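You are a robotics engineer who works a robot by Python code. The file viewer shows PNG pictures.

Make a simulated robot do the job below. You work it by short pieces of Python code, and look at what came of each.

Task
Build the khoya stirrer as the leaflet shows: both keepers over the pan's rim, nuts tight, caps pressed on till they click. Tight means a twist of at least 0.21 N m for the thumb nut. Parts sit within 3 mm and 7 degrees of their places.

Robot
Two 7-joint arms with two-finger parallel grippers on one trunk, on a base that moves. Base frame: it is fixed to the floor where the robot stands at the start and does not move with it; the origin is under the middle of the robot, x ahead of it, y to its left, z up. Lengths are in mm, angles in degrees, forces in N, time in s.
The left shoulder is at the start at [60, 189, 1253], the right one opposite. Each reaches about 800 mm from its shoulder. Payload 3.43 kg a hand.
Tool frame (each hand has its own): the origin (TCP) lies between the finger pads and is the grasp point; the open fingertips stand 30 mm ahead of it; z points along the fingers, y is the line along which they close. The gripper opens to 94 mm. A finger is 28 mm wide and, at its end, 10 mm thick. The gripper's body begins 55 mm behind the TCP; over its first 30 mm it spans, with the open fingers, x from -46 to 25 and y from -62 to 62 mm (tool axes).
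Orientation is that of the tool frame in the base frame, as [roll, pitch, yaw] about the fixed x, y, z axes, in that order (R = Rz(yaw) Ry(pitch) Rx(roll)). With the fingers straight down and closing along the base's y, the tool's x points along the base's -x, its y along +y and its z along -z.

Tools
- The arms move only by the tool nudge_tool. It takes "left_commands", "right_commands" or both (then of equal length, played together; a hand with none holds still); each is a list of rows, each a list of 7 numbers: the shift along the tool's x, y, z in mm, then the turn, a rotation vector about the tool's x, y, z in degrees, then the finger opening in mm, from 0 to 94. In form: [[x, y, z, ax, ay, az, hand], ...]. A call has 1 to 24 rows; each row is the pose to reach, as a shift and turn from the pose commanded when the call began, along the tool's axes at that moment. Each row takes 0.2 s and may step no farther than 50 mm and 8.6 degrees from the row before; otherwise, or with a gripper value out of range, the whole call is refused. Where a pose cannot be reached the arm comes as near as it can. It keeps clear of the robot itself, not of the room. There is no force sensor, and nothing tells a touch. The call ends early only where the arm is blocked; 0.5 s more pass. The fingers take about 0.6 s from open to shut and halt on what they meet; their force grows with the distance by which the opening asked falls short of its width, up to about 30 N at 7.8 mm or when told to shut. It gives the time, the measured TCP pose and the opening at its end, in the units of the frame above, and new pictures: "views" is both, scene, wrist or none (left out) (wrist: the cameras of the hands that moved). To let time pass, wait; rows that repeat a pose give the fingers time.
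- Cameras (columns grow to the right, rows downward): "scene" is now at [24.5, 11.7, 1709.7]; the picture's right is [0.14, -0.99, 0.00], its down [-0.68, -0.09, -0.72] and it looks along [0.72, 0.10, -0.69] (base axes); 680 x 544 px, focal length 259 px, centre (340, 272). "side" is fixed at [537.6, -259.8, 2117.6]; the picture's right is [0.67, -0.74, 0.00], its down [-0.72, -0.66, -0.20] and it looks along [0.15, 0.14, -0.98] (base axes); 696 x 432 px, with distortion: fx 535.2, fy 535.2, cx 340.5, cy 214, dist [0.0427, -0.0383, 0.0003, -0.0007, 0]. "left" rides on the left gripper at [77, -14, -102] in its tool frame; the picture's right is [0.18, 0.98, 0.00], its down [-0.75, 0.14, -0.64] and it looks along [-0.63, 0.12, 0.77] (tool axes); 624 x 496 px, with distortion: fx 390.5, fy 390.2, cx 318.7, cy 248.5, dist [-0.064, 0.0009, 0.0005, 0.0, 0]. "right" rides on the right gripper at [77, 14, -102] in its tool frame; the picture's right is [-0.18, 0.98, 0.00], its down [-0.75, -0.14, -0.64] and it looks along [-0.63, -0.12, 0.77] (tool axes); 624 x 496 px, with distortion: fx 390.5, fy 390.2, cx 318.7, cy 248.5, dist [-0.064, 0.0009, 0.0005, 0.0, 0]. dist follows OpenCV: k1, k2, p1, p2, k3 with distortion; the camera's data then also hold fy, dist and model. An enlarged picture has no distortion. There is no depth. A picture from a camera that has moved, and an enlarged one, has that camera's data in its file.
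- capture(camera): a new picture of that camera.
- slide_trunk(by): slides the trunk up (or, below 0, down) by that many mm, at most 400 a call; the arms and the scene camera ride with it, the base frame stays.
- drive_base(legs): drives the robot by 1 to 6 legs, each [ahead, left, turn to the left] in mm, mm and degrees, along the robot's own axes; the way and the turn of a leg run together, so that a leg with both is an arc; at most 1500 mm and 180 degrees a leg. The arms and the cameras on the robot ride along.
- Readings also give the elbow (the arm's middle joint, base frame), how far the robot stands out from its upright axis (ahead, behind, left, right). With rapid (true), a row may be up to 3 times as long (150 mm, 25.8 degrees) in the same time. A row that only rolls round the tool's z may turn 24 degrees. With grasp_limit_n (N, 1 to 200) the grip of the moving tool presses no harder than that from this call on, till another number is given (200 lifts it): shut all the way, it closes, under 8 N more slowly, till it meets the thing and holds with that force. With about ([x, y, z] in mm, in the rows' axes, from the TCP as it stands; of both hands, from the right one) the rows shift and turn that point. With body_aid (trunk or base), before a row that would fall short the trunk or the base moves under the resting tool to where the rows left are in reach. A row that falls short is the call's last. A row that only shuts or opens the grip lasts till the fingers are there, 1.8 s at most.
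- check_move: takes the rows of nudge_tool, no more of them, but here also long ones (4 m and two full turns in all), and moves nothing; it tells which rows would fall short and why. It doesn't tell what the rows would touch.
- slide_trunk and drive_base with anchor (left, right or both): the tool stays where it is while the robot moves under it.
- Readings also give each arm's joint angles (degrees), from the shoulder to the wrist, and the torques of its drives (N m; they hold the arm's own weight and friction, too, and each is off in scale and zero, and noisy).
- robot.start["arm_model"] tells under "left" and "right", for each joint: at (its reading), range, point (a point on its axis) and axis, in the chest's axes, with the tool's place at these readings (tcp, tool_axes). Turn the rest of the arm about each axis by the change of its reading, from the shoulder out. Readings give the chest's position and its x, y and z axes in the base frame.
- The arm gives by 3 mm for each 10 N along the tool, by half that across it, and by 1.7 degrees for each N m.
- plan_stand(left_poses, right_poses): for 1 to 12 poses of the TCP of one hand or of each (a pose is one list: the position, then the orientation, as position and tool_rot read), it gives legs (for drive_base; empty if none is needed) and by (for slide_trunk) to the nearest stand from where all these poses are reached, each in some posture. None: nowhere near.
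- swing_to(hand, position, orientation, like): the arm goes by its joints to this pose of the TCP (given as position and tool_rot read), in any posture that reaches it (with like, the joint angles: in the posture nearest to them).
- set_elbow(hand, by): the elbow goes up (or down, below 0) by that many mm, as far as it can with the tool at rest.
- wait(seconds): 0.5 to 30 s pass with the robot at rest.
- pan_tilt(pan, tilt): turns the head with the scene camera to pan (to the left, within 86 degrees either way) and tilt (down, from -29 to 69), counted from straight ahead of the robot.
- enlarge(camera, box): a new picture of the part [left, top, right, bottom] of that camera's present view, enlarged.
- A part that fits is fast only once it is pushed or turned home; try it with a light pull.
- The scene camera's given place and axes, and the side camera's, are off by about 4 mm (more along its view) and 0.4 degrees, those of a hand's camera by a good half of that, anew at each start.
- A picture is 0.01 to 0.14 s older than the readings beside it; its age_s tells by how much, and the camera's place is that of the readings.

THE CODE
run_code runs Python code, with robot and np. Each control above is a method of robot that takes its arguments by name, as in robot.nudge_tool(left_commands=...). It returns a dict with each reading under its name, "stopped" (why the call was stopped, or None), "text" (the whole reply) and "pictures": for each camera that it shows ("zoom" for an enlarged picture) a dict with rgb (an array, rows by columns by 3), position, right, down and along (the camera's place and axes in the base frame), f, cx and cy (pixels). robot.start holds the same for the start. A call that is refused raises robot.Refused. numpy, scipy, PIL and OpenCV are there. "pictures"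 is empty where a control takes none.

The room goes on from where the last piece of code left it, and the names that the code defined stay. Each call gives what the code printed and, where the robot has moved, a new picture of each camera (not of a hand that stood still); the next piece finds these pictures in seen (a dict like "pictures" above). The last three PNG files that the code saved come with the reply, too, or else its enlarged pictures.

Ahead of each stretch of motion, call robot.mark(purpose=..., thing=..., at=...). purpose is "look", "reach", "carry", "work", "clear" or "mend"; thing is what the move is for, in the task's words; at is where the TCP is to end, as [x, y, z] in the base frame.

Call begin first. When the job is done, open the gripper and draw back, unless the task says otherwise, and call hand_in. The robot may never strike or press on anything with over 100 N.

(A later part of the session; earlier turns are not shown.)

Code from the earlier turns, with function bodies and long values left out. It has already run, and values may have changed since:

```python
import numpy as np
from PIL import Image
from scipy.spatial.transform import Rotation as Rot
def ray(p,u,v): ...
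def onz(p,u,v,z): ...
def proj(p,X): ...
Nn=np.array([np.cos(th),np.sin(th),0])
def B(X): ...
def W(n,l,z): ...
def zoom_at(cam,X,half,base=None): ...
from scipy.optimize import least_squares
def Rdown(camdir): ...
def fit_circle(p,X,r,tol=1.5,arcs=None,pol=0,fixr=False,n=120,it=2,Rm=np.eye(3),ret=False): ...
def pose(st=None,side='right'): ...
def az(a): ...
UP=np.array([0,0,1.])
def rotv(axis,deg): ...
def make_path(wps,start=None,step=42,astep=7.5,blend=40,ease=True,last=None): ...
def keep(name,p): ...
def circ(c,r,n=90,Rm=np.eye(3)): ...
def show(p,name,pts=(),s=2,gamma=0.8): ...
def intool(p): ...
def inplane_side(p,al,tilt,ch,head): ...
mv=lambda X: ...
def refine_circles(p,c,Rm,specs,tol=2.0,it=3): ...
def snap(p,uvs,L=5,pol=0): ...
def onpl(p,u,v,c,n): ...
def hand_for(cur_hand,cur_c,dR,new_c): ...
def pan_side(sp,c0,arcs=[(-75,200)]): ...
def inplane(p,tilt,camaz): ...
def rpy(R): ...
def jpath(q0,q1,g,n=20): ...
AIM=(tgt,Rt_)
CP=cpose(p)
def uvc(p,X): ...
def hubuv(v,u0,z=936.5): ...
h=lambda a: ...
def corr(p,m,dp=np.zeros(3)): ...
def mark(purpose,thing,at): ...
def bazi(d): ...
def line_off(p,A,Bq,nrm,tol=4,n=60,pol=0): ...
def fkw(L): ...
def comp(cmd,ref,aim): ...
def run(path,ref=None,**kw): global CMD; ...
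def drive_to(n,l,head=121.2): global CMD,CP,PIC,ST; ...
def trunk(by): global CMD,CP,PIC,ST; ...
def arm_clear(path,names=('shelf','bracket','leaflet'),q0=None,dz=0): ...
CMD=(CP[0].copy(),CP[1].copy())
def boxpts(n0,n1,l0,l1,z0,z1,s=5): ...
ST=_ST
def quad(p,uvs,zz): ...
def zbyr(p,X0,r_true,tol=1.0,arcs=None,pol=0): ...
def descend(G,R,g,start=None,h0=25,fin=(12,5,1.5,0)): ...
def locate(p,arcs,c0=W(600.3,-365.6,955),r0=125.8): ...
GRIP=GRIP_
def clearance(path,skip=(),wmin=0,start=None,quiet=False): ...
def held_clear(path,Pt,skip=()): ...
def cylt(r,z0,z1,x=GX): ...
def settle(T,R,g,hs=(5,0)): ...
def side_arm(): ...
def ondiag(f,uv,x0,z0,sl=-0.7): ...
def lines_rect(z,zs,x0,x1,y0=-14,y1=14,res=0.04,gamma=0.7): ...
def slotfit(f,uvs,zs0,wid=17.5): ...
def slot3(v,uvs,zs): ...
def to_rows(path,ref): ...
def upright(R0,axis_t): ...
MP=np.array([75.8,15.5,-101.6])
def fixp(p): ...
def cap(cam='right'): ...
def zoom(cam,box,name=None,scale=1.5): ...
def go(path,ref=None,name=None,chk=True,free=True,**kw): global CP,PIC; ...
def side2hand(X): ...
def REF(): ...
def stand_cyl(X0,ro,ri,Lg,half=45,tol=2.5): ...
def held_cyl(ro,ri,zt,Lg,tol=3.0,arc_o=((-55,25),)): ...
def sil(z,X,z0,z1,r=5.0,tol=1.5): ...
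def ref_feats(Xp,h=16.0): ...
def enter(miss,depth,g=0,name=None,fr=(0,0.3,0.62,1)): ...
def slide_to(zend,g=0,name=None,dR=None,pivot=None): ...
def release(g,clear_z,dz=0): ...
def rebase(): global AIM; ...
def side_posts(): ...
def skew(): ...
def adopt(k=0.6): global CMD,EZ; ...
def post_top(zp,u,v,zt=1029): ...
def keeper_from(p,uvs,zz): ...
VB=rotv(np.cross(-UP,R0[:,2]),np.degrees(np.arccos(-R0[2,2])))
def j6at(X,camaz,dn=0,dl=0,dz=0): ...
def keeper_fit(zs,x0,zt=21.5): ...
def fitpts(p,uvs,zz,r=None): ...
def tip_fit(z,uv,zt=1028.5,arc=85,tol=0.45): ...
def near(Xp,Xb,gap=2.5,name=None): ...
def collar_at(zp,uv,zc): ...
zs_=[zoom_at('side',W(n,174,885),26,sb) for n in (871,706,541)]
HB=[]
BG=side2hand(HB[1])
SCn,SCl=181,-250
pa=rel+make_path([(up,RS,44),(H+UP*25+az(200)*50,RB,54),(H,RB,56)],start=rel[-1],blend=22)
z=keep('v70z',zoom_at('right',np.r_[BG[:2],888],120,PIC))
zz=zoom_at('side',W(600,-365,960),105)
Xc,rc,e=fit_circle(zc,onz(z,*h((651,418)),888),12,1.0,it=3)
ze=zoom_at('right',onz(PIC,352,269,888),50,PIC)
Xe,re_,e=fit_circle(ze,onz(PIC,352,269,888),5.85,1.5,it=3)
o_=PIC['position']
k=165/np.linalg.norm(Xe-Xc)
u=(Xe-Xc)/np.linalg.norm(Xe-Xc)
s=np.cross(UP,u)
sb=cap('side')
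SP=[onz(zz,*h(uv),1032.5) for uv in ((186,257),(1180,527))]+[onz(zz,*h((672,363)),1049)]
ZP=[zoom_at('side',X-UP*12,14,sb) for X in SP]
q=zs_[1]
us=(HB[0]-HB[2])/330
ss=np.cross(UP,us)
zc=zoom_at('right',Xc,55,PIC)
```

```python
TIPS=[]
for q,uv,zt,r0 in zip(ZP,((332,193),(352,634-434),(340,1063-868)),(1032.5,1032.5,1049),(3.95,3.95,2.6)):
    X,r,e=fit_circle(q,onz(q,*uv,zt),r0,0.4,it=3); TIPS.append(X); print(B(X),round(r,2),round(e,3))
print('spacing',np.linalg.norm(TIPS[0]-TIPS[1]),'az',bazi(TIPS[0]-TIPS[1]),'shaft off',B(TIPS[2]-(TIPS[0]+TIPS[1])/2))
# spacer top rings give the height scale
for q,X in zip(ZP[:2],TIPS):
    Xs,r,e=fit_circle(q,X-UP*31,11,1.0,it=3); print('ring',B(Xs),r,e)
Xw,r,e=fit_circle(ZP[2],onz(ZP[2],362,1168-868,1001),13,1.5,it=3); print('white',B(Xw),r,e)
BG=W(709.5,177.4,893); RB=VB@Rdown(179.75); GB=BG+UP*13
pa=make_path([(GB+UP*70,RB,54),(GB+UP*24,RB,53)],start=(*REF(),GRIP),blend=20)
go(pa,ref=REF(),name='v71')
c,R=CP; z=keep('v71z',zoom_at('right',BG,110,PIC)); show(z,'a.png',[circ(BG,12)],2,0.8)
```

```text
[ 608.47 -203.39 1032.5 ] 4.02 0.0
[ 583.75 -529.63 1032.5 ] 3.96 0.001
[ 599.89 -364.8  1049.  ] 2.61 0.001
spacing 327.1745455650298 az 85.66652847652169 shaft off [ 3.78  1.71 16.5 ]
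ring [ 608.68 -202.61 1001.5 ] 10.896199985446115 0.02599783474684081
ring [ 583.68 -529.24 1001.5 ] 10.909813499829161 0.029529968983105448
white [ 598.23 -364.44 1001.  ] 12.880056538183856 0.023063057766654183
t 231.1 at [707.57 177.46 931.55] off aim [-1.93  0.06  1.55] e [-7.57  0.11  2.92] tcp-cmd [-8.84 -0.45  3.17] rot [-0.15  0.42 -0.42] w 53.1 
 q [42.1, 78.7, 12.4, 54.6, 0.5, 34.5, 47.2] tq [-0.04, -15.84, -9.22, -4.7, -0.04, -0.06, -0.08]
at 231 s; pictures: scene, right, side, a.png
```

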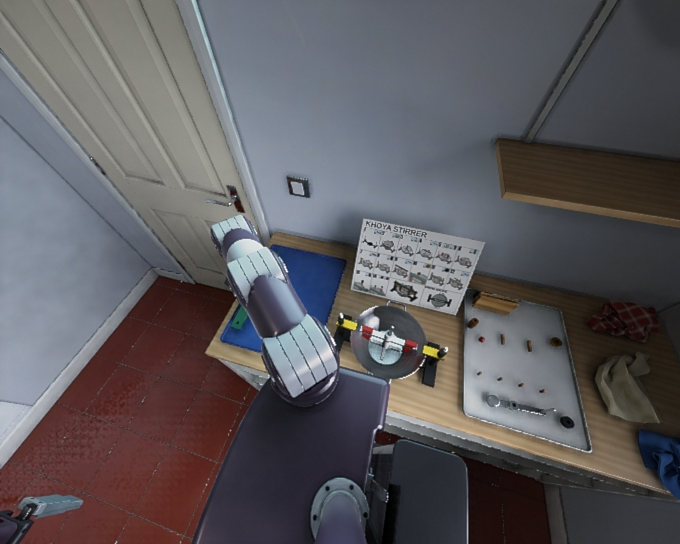

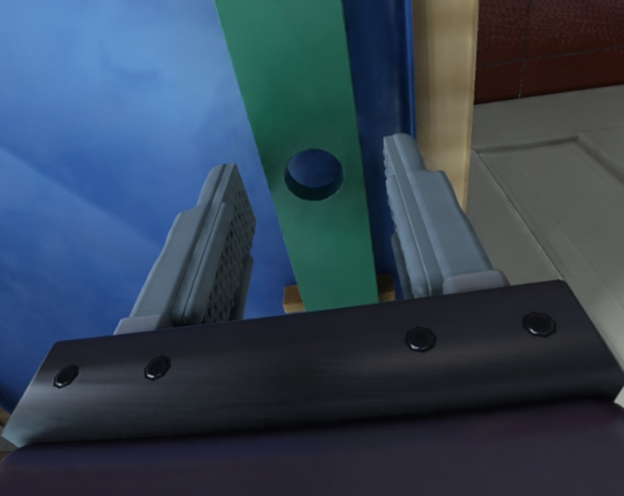

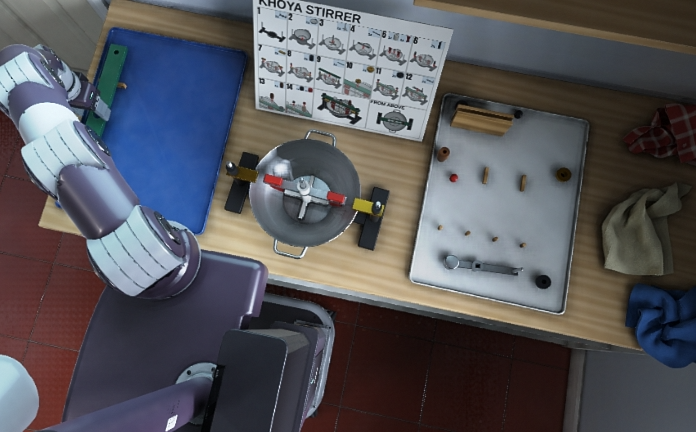

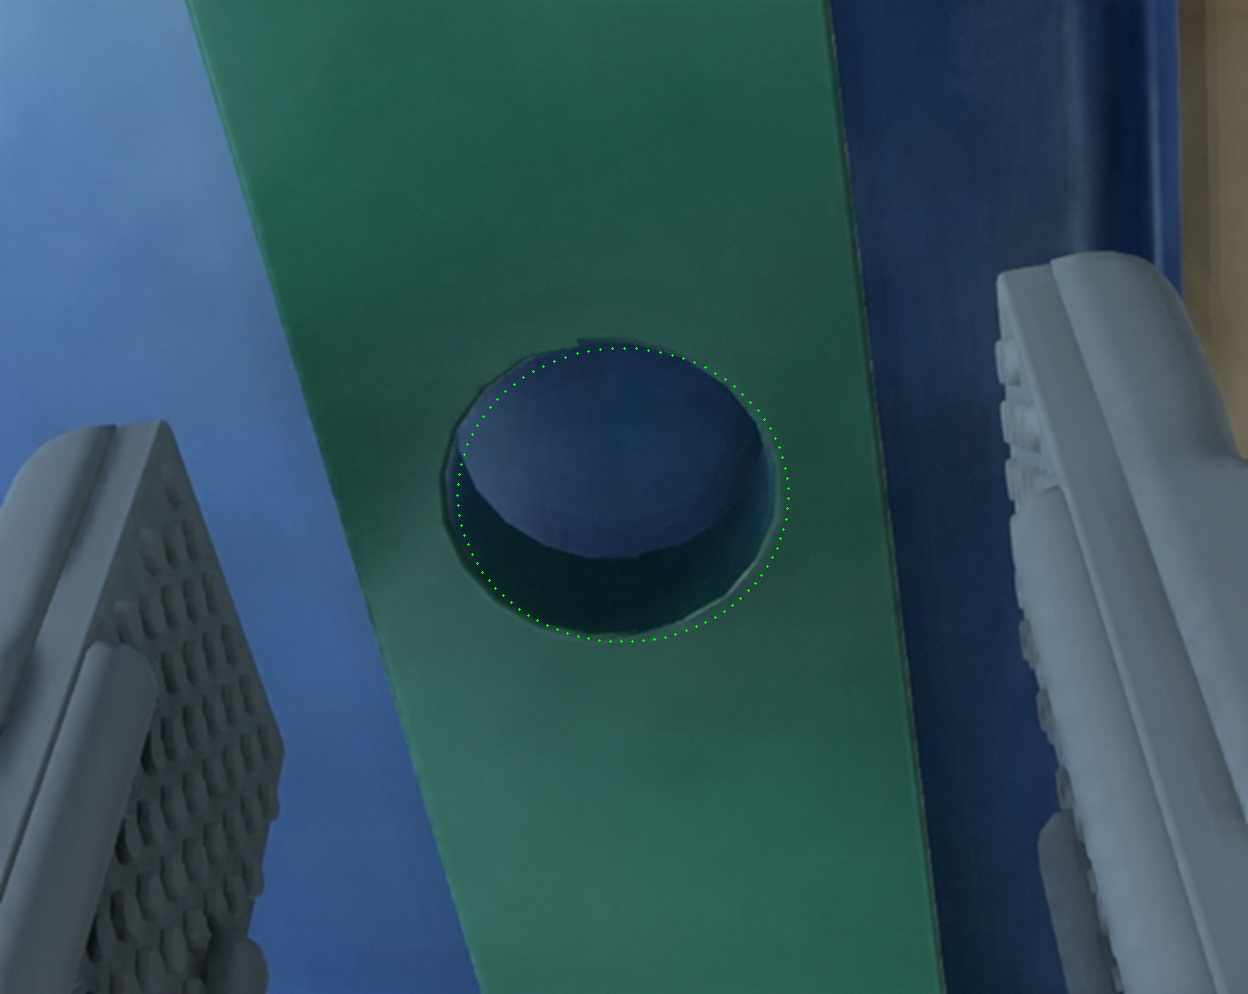

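```python
o_=sb['position']; k=330/np.linalg.norm(TIPS[0]-TIPS[1]); ZS=o_[2]-(o_[2]-1032.5)*k
TL,TR=[o_+(X-o_)*k for X in TIPS[:2]]; print('side frame tips',B(TL),B(TR),'mid',B((TL+TR)/2))
eL=[onz(z,*h(uv),893) for uv in ((187,0),(482,993))]; eR=[onz(z,*h(uv),893) for uv in ((835,0),(946,993))]
print('edges',[B(x) for x in eL+eR],bazi(eL[0]-eL[1]),bazi(eR[0]-eR[1]))
Xc,rc,e=fit_circle(z,onz(z,*h((612,487)),893),12.1,0.5,it=3); print(B(Xc),rc,e,R.T@(Xc-c))
```

```text
side frame tips [ 610.92 -200.82 1023.13] [ 585.98 -529.88 1023.13] mid [ 598.45 -365.35 1023.13]
edges [array([669.88, 157.17, 893.  ]), array([754.51, 156.48, 893.  ]), array([677.25, 196.95, 893.  ]), array([761.84, 196.08, 893.  ])] 179.53097369699634 179.40863730019754
[708.56 176.55 893.  ] 12.045234805768427 0.007241772846402483 [-1.24 -1.   38.54]
at 231 s; pictures: none, as the robot has not moved
```

```python
print(bazi(R[:,0]),bazi(CMD[1][:,0]))
RB=rotv(UP,179.5-(bazi(R[:,0])%360))@CMD[1]
GB=c+R@np.array([-1.6,-1.1,0])-UP*26
pick=[(GB+UP*d,RB,52) for d in (19,9,2.5,0)]+[(GB,RB,0)]
x,y,hd=ST['robot x, y, heading']; bn,bl,_=B([x,y,0]); SAn,SAl=181,-711; dB=W(SAn,SAl,0)-W(bn,bl,0)
CENm=W(599,-364,1028.5); RC=VB@Rdown(265.65); H=CENm-dB; H[2]=1098
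carry=make_path([(GB+UP*45,RB,0),(W(690,160,1030),VB@Rdown(200),0),(H,RC,0)],start=(GB,RB,0),blend=40,astep=6,step=36)
BP=np.array([[x_,y_,z_] for x_ in np.arange(-185,186,5) for y_ in (-20,0,20) for z_ in (13,25)])
held_clear(carry,BP); arm_clear(pick+carry); print(len(carry),B(H))
held_clear([(H+dB*t,RC,0) for t in np.linspace(0,1,20)],BP)
run(pick,ref=REF(),views='none',quiet=True); print(ST['right_grip_width'],ST['stopped'],B(pose()[0]),ST['right_joint torques'])
assert 36<ST['right_grip_width']<41.5
mark('carry','bridge',np.r_[CENm[:2],1022.5])
go(carry,ref=AIM,name='v72')
c,R=CP; z=keep('v72z',zoom_at('right',c+R@np.array([0,0,13]),130,PIC)); show(z,'a.png',[circ(c+R@np.array([0,0,13]),12)],2,0.8)
```

```text
-179.82874657560745 179.75480753419293
held {}
arm {'shelf': (530, 18), 'bracket': (626, 11), 'leaflet': (345, 4)} ik err 0.0 q end [ 38.  32.  25. 102.  -0.  21. -34.] j6 21.0 35.0 j7 -34.0 49.0
17 [ 601.25   98.65 1098.  ]
held {'shaft': (28.0, 17)}
39.9 None [710.14 176.68 903.6 ] [-0.31, -14.87, -8.0, -3.6, -0.08, 0.13, -0.01]
t 236.4 at [ 602.81   96.7  1096.3 ] off aim [ 1.56 -1.95 -1.7 ] e [-6.1  -1.86 -0.61] tcp-cmd [-5.73 -1.95 -1.16] rot [-0.21  0.08 -0.59] w 39.8 
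 q [38.5, 30.9, 27.3, 100.2, 0.0, 21.6, -34.8] tq [-0.1, -13.1, -9.8, -4.32, 0.04, 0.07, -0.02]
at 236 s; pictures: scene, right, side, a.png
```

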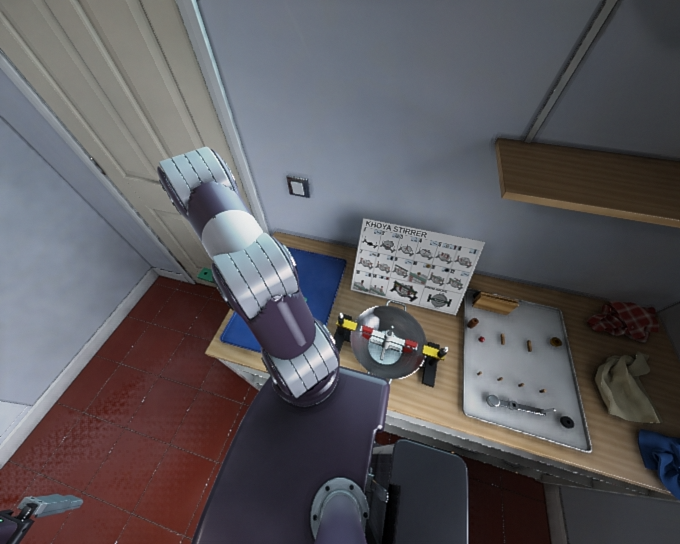

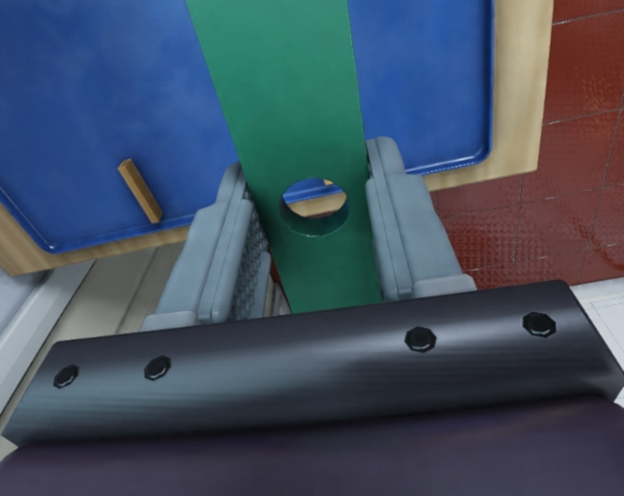

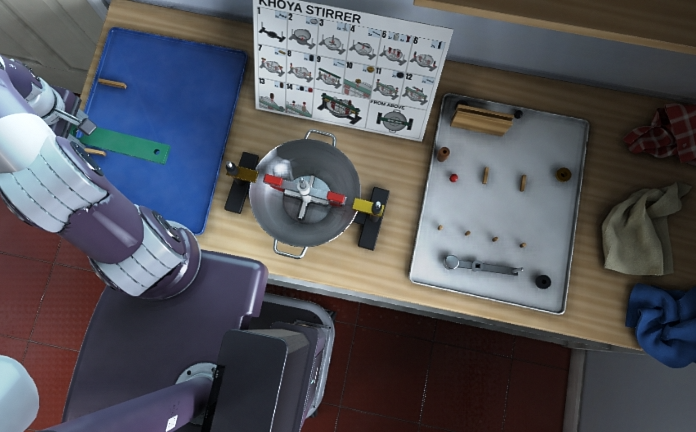

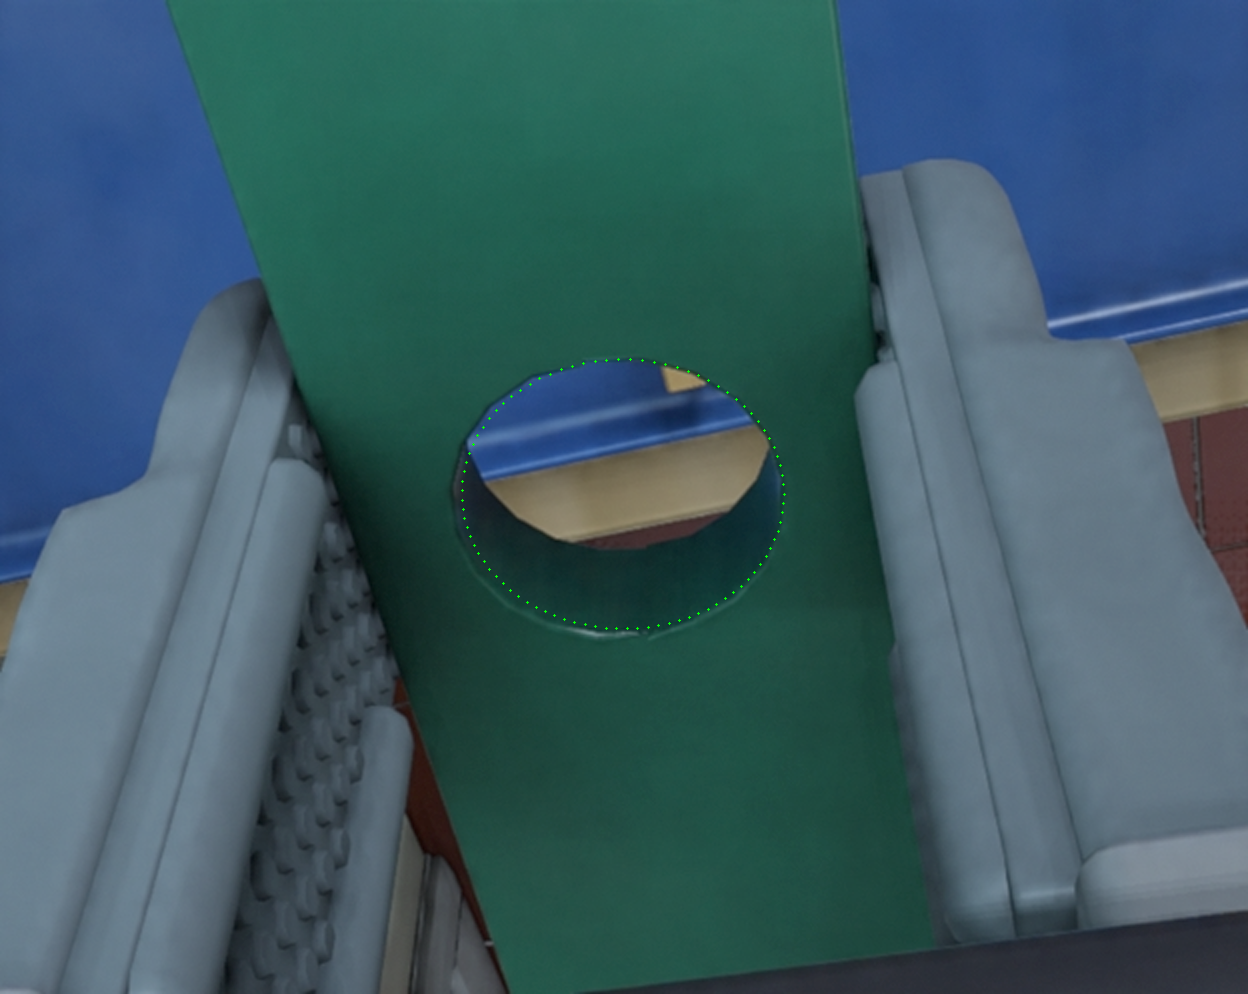

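```python
def green(p):
    im=p['rgb'].astype(float); return (im[...,1]-np.maximum(im[...,0],im[...,2]))/(im[...,1]+15)
from scipy.ndimage import map_coordinates, gaussian_filter
def edge_scan(p,A,Bq,nrm,tol=2.5,n=40,img=None):
    """outer edge of the green: points along A..Bq, scanning along nrm (outwards); returns pixels"""
    g=gaussian_filter(green(p) if img is None else img,0.8); out=[]; ts=np.linspace(-tol,tol,161)
    for t in np.linspace(0,1,n):
        C=A+t*(Bq-A); uv=proj(p,C+np.outer(ts,nrm)); H_,W_=g.shape
        if uv.min()<2 or uv[:,0].max()>W_-3 or uv[:,1].max()>H_-3: continue
        v=map_coordinates(g,[uv[:,1],uv[:,0]],order=1); hi,lo=v[:25].mean(),v[-25:].mean()
        if hi-lo<0.1: continue
        k=np.where(v>(hi+lo)/2)[0].max()
        if k>=160: continue
        fr=(v[k]-(hi+lo)/2)/(v[k]-v[k+1]); out.append(uv[k]+fr*(uv[k+1]-uv[k]))
    return np.array(out)
def bridge_in_tool(x0=(0,0,13,0,0),verbose=True):
    c,R=CP; obs=[]
    def frame(v): Q=Rot.from_rotvec(np.radians([0,v[4],v[3]])).as_matrix(); return np.array(v[:3]),Q
    t0,Q0=frame(x0)
    for sg,xa,xb in ((1,22,58),(-1,22,56),(-1,-42,-22),(1,-45,-28)):
        A=c+R@(t0+Q0@[xa,20*sg,0]); Bq=c+R@(t0+Q0@[xb,20*sg,0]); q=zoom_at('right',(A+Bq)/2,80,PIC); f=intool(q)
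        uv=edge_scan(q,A,Bq,R[:,1]*sg,2.0)
        obs+=[('e',sg,ray(f,*w)) for w in uv]
    q=zoom_at('right',c+R@t0,60,PIC); Xh,r,e=fit_circle(q,c+R@t0,12.1,0.7,it=3,Rm=R); d=R.T@(Xh-c)-MP; d/=np.linalg.norm(d)
    def res(v):
        t,Q=frame(v); out=[]
        for _,sg,(o,dd) in obs:
            o_=Q.T@(o-t); d_=Q.T@dd; Pq=o_+d_*(0.15-o_[2])/d_[2]; out.append(Pq[1]-19.9*sg)
        o_=Q.T@(MP-t); d_=Q.T@d; Pq=o_-d_*o_[2]/d_[2]
        return np.r_[out,3*Pq[0],1*Pq[1]]
    s_=least_squares(res,x0,loss='cauchy',f_scale=0.05)
    if verbose: print('bridge in tool',s_.x.round(2),'(x,y,z,yaw,pitch) n',len(obs),'res',np.median(np.abs(s_.fun)).round(3),'hole r',round(r,2),round(e,3))
    return s_.x,frame(s_.x)
vB,(tB,QB)=bridge_in_tool()
vB,(tB,QB)=bridge_in_tool(vB)
ax=R@QB[:,0]; print('axis az',bazi(ax),'slope deg',np.degrees(np.arcsin(ax[2])),'cmd frame',np.degrees(np.arcsin((CMD[1]@QB[:,0])[2])))
sb=cap('side'); XR=c+R@(tB+QB@[165,0,0]); q=zoom_at('side',XR,26,sb); show(q,'a.png',[circ(XR-UP*5.3,5.85)],2,0.7)
sc=cap('scene'); XL=c+R@(tB+QB@[-165,0,0]); q2=zoom_at('scene',XL,26,sc); show(q2,'b.png',[circ(XL,5.85)],2,0.7)
```

```text
bridge in tool [ 0.48 -0.69 11.88  0.95  2.43] (x,y,z,yaw,pitch) n 149 res 0.025 hole r 12.26 0.049
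bridge in tool [ 0.23 -0.75 12.25  1.01  2.93] (x,y,z,yaw,pitch) n 156 res 0.079 hole r 12.14 0.056
axis az -94.76692038623123 slope deg 3.016457622524385 cmd frame 2.945504414276887
at 236 s; pictures: a.png, b.png
```

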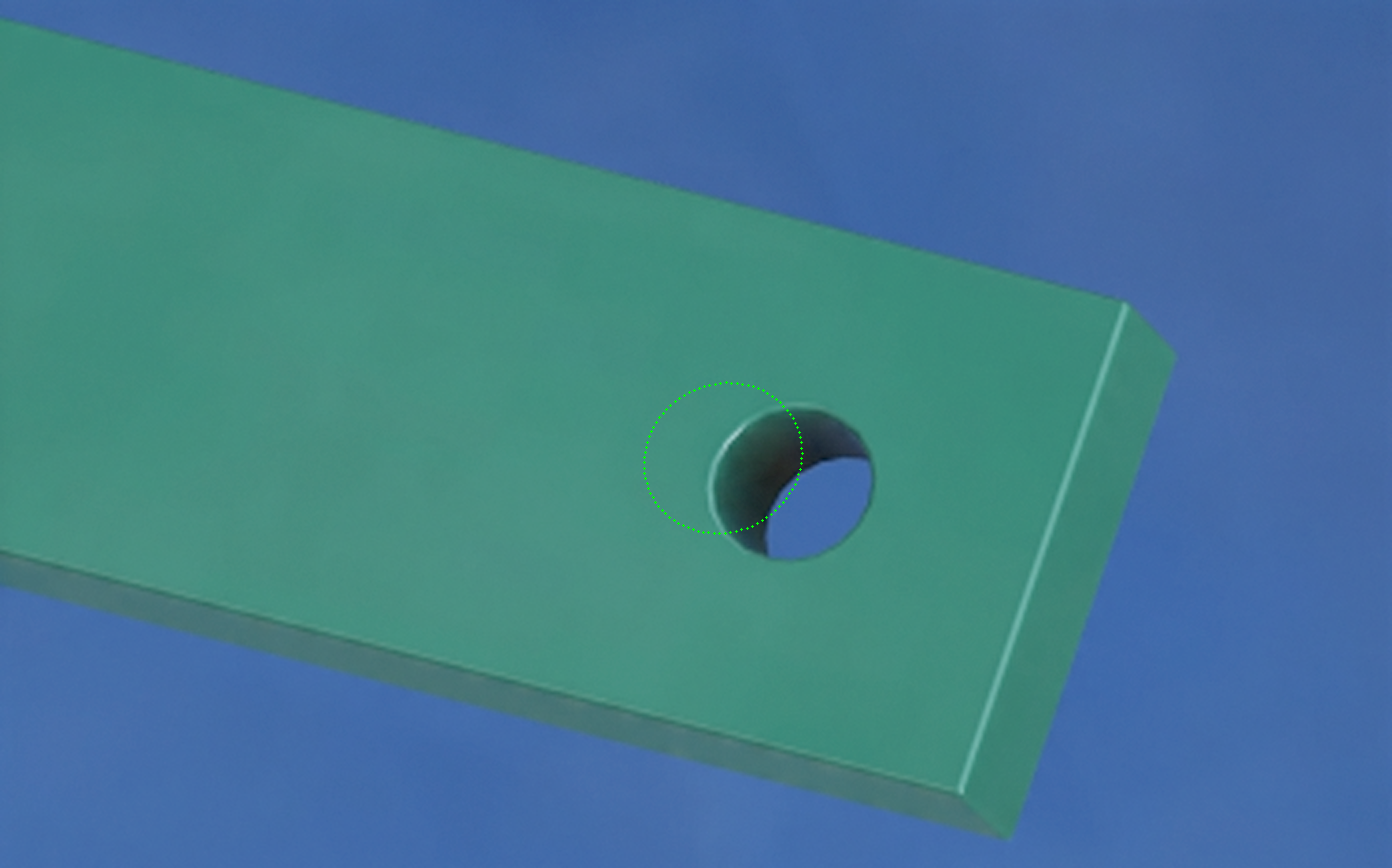

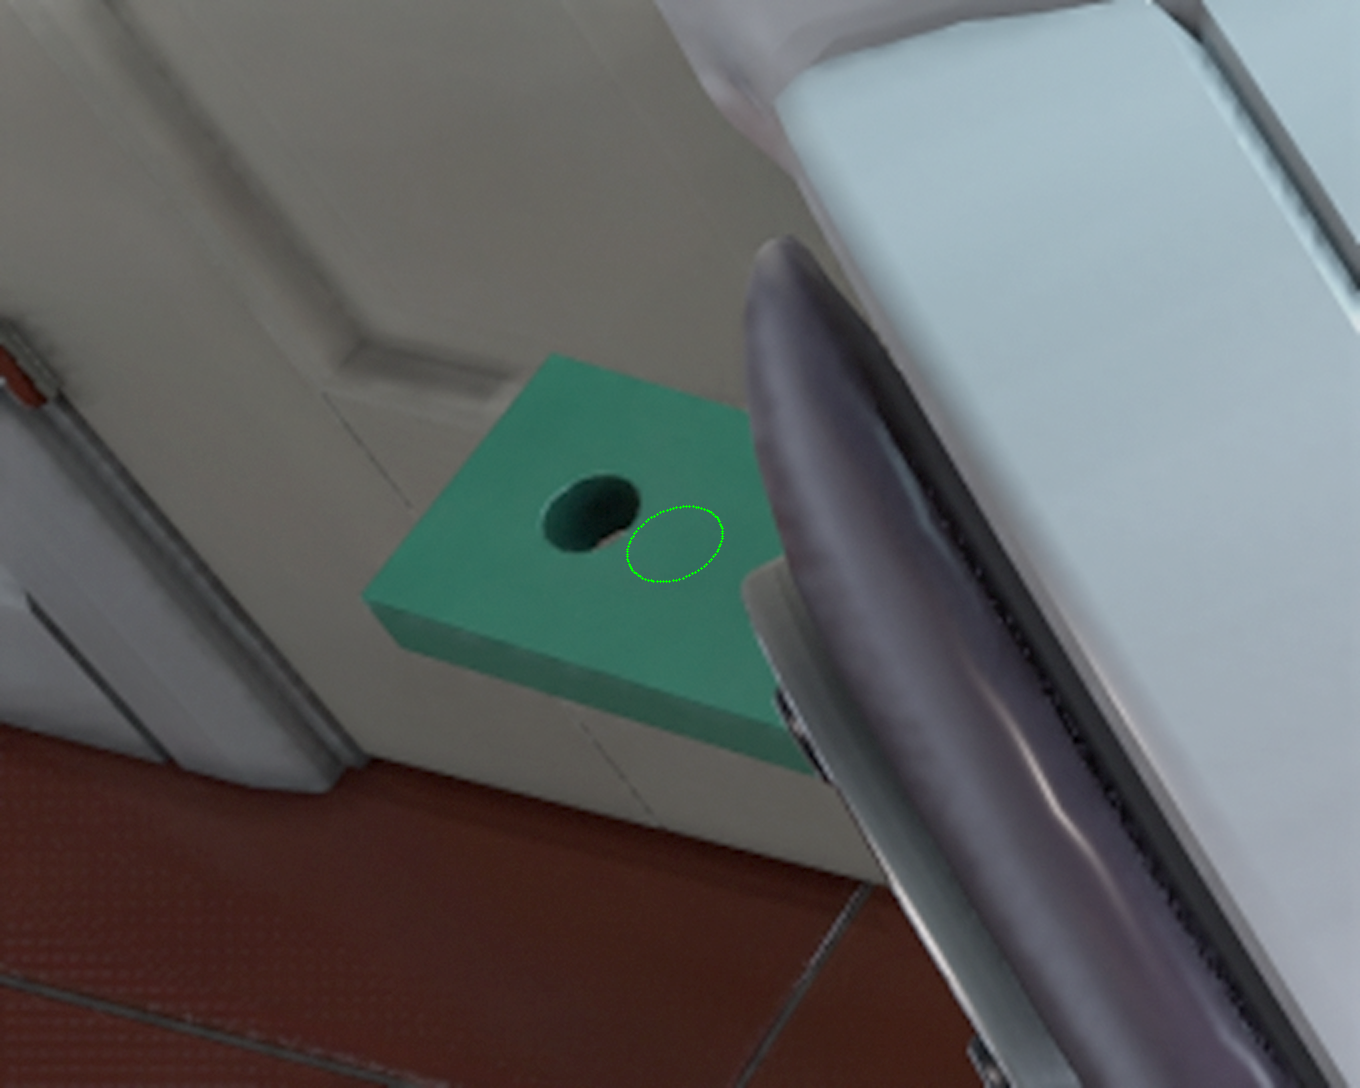

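```python
def bridge_in_tool(x0=(0,0,13,0,0),segs=((1,20,38),(1,38,60),(-1,20,38),(-1,38,56),(-1,-42,-22)),verbose=True):
    c,R=CP; obs=[]
    def frame(v): Q=Rot.from_rotvec(np.radians([0,v[4],v[3]])).as_matrix(); return np.array(v[:3]),Q
    t0,Q0=frame(x0); idx=[]
    for k,(sg,xa,xb) in enumerate(segs):
        A=c+R@(t0+Q0@[xa,20*sg,0]); Bq=c+R@(t0+Q0@[xb,20*sg,0]); q=zoom_at('right',(A+Bq)/2,60,PIC); f=intool(q)
        uv=edge_scan(q,A,Bq,R[:,1]*sg,1.6,n=25)
        obs+=[('e',sg,ray(f,*w)) for w in uv]; idx+=[k]*len(uv)
    q=zoom_at('right',c+R@t0,60,PIC); Xh,r,e=fit_circle(q,c+R@t0,12.1,0.7,it=3,Rm=R); d=R.T@(Xh-c)-MP; d/=np.linalg.norm(d)
    def res(v):
        t,Q=frame(v); out=[]
        for _,sg,(o,dd) in obs:
            o_=Q.T@(o-t); d_=Q.T@dd; Pq=o_+d_*(0.15-o_[2])/d_[2]; out.append(Pq[1]-19.9*sg)
        o_=Q.T@(MP-t); d_=Q.T@d; Pq=o_-d_*o_[2]/d_[2]
        return np.r_[out,3*Pq[0],1*Pq[1]]
    s_=least_squares(res,x0,loss='cauchy',f_scale=0.05); idx=np.array(idx)
    if verbose: print('bridge in tool',s_.x.round(2),'(x,y,z,yaw,pitch) n',len(obs),'res',[(int((idx==k).sum()),float(np.median(s_.fun[:-2][idx==k]).round(2))) for k in range(len(segs)) if (idx==k).any()],'hole',s_.fun[-1].round(2),round(r,2),round(e,3))
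    return s_.x,frame(s_.x)
vB,(tB,QB)=bridge_in_tool()
vB,(tB,QB)=bridge_in_tool(vB)
ax=R@QB[:,0]; print('axis az',bazi(ax),'slope deg',np.degrees(np.arcsin(ax[2])),'cmd frame',np.degrees(np.arcsin((CMD[1]@QB[:,0])[2])))
```

```text
bridge in tool [ 1.74 -0.05  9.96  0.1  -0.16] (x,y,z,yaw,pitch) n 125 res [(25, 0.0), (25, -0.0), (25, 0.01), (25, -0.01), (25, -0.0)] hole 0.05 12.26 0.053
bridge in tool [ 1.68 -0.04 10.04  0.09 -0.02] (x,y,z,yaw,pitch) n 122 res [(25, 0.0), (24, -0.0), (25, 0.01), (25, -0.0), (23, -0.06)] hole 0.02 11.95 0.051
axis az -93.84848973485632 slope deg 0.061474695996313264 cmd frame -0.00700557388717336
at 236 s; pictures: 569_zoom.png, 570_zoom.png, 571_zoom.png
```

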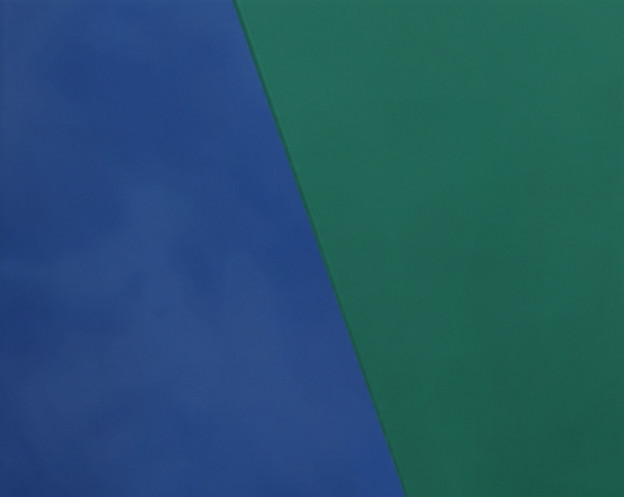

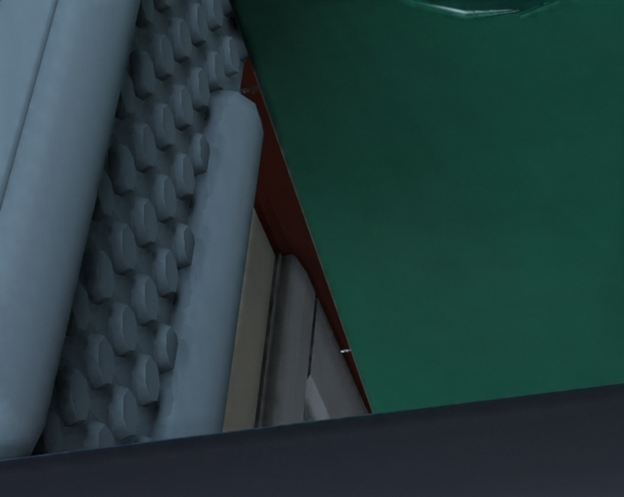

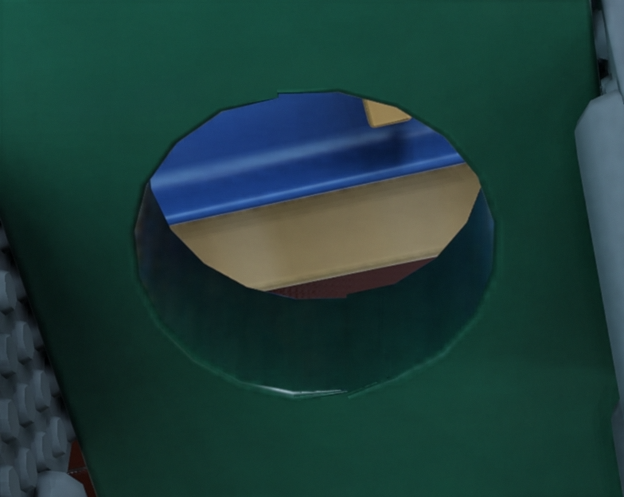

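```python
drive_to(SAn,SAl,121.1)
c,R=CP
z=keep('v73z',zoom_at('right',c+R@np.array([10,0,30]),130,PIC)); show(z,'a.png',[circ(c+R@tB,12)],2,0.8)
sb=cap('side'); XL=c+R@(tB+QB@[-165,0,0]); print('L hole by hand',B(XL),'centre',B(c+R@tB),bazi(R@QB[:,0]))
q=zoom_at('side',(XL+TL)/2+az(265)*25,42,sb); show(q,'b.png',[circ(XL-UP*5.3,5.85),circ(TL,3.95)],2,0.7)
```

```text
drive None  [ 183.69 -712.28    0.  ] 121.1 stands out [431.0, 261.0, 258.0, 472.0]
hand [ 600.39 -357.22 1094.07]
L hole by hand [ 610.77 -194.26 1083.64] centre [ 600.27 -358.92 1084.03] -93.64902969525073
at 239 s; pictures: scene, right, left, side, a.png, b.png
```

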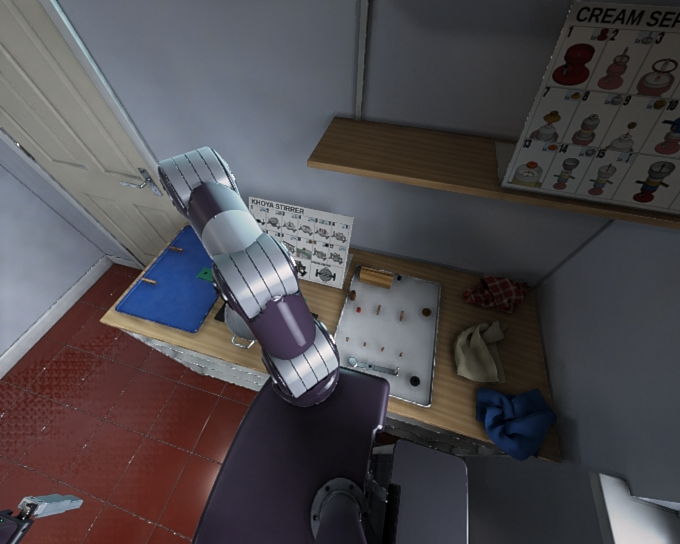

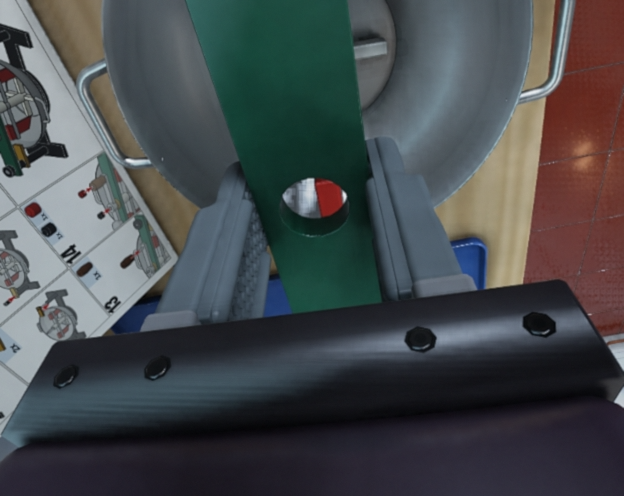

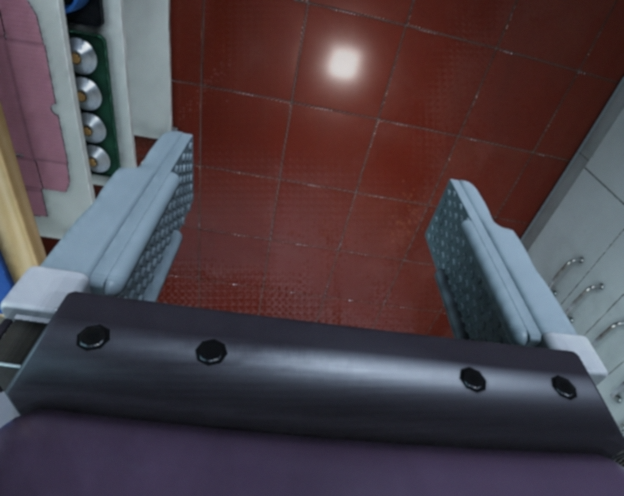

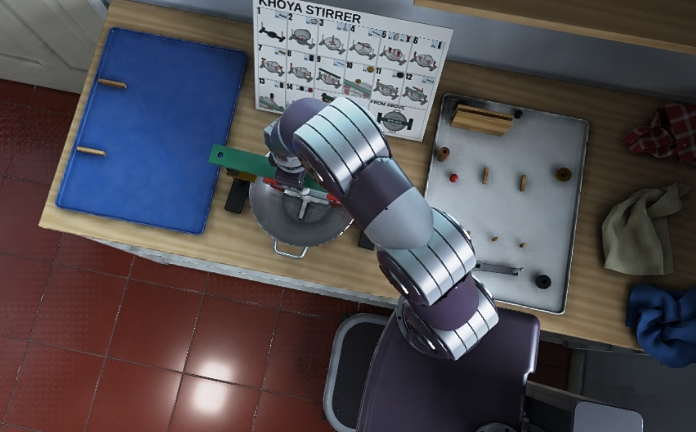

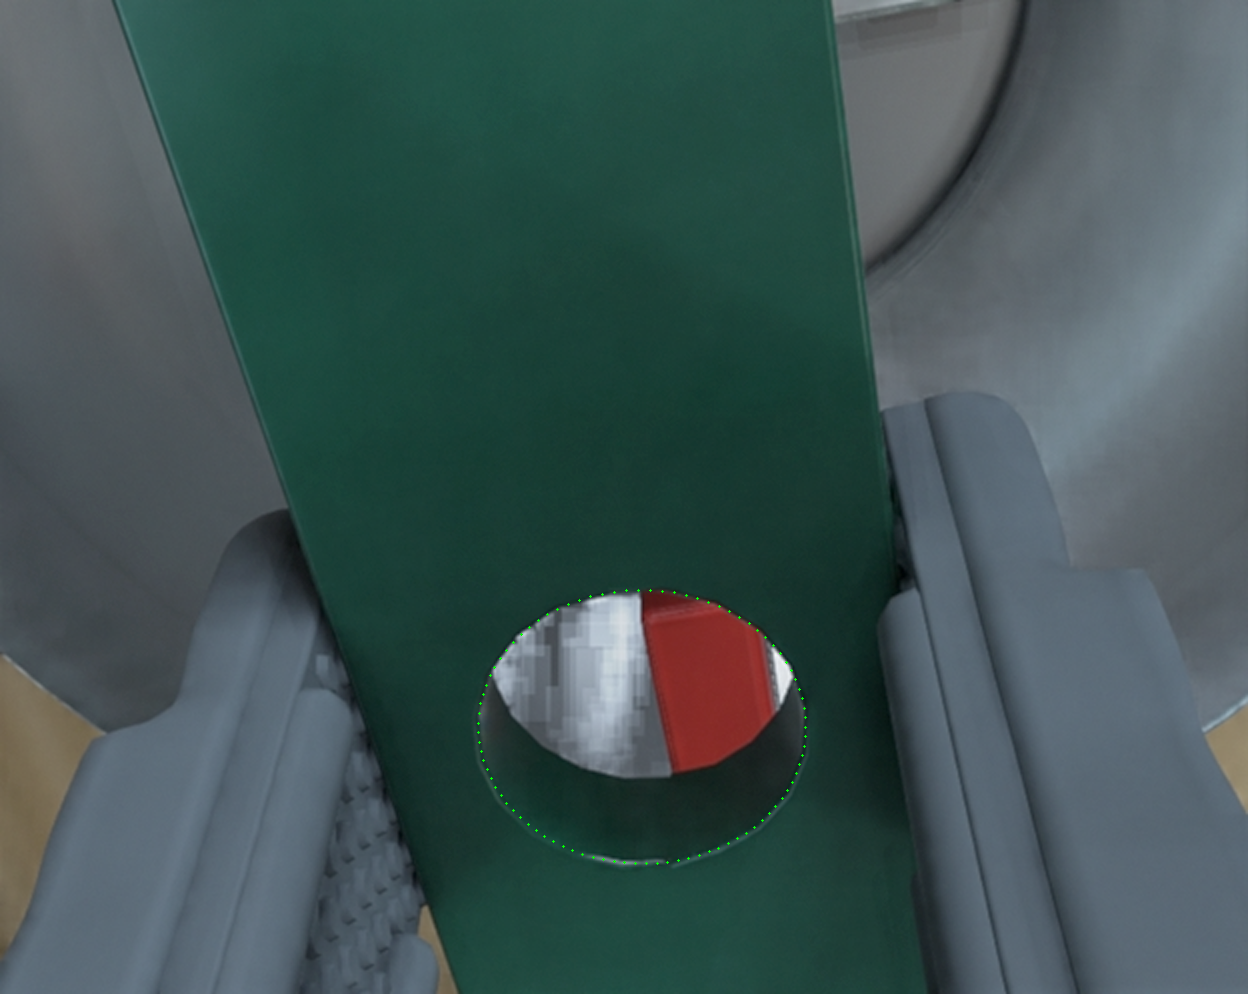

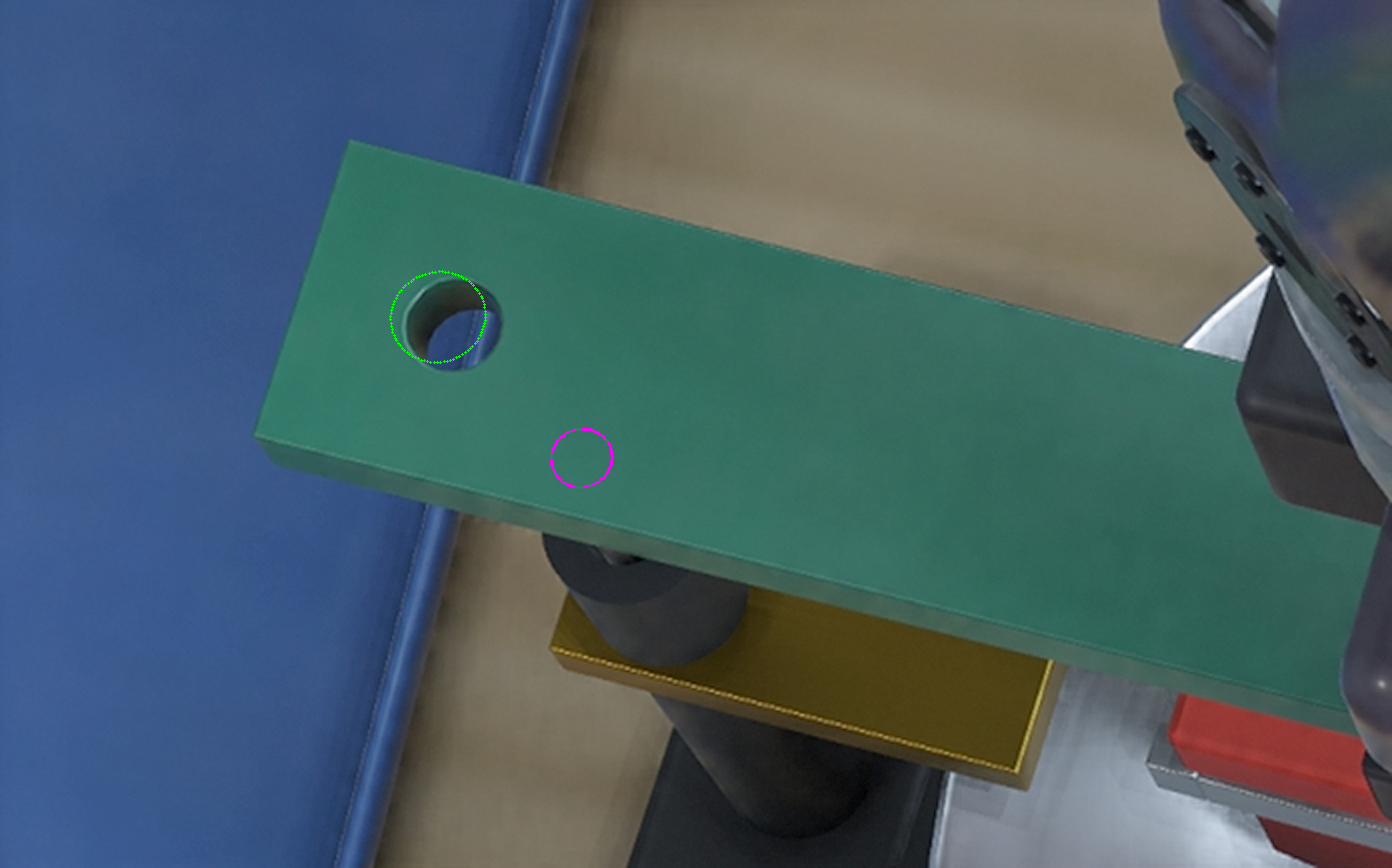

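```python
def bridge_side(XL0,az0,save=None):
    """XL0: guess of the left hole's top centre in the side frame"""
    sb=cap('side'); q=zoom_at('side',XL0,16,sb)
    XL,r,e=fit_circle(q,XL0,5.85,2.6,it=3); XL,r,e=fit_circle(q,XL,5.85,0.5,it=2)
    u=az(az0+180); s=np.cross(UP,u); s=s*np.sign(s@Nn); Pts=[]
    for xa,xb in ((-17,35),(35,88)):
        A=XL+u*xa+s*19.9; Bq=XL+u*xb+s*19.9; q1=zoom_at('side',(A+Bq)/2,20,sb)
        Pts+=[onz(q1,*w,XL[2]) for w in edge_scan(q1,A,Bq,s,2.2,n=40)]
    Pts=np.array(Pts); a_=(Pts-XL)@u; b_=(Pts-XL)@s
    sol=least_squares(lambda v:v[0]+v[1]*a_-b_,[20,0],loss='cauchy',f_scale=0.05); d=u+s*sol.x[1]; d/=np.linalg.norm(d)
    XR=XL+d*330
    print('L hole',B(XL),'r',round(r,2),round(e,3),'edge',sol.x.round(4),len(Pts),np.median(np.abs(sol.fun)).round(3),'az',round(bazi(-d),2),'\n missL',B(TL-XL),'missR',B(TR-XR))
    if save: show(q,save,[circ(XL,r),circ(TL,3.95),circ(XL-UP*12,5.85)],2,0.7)
    return XL,XR,d,sb
XLs,XRs,dS,sb=bridge_side(onz(q,*h((453,325)),XL[2]-5.3),86.35,'a.png')
q=zoom_at('side',XLs+dS*225,30,sb); show(q,'b.png',[np.array([XLs+dS*t+np.cross(UP,dS)*sg*19.9+UP*dz for t in range(190,300,2) for sg,dz in ((1,0),(-1,0),(-1,-12))])],2,0.7)
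```

```text
L hole [ 610.09 -196.45 1078.34] r 5.92 0.045 edge [20.01  0.01] 80 0.021 az 86.74 
 missL [  0.82  -4.37 -55.21] missR [ -5.38  -3.96 -55.21]
at 239 s; pictures: a.png, b.png
```

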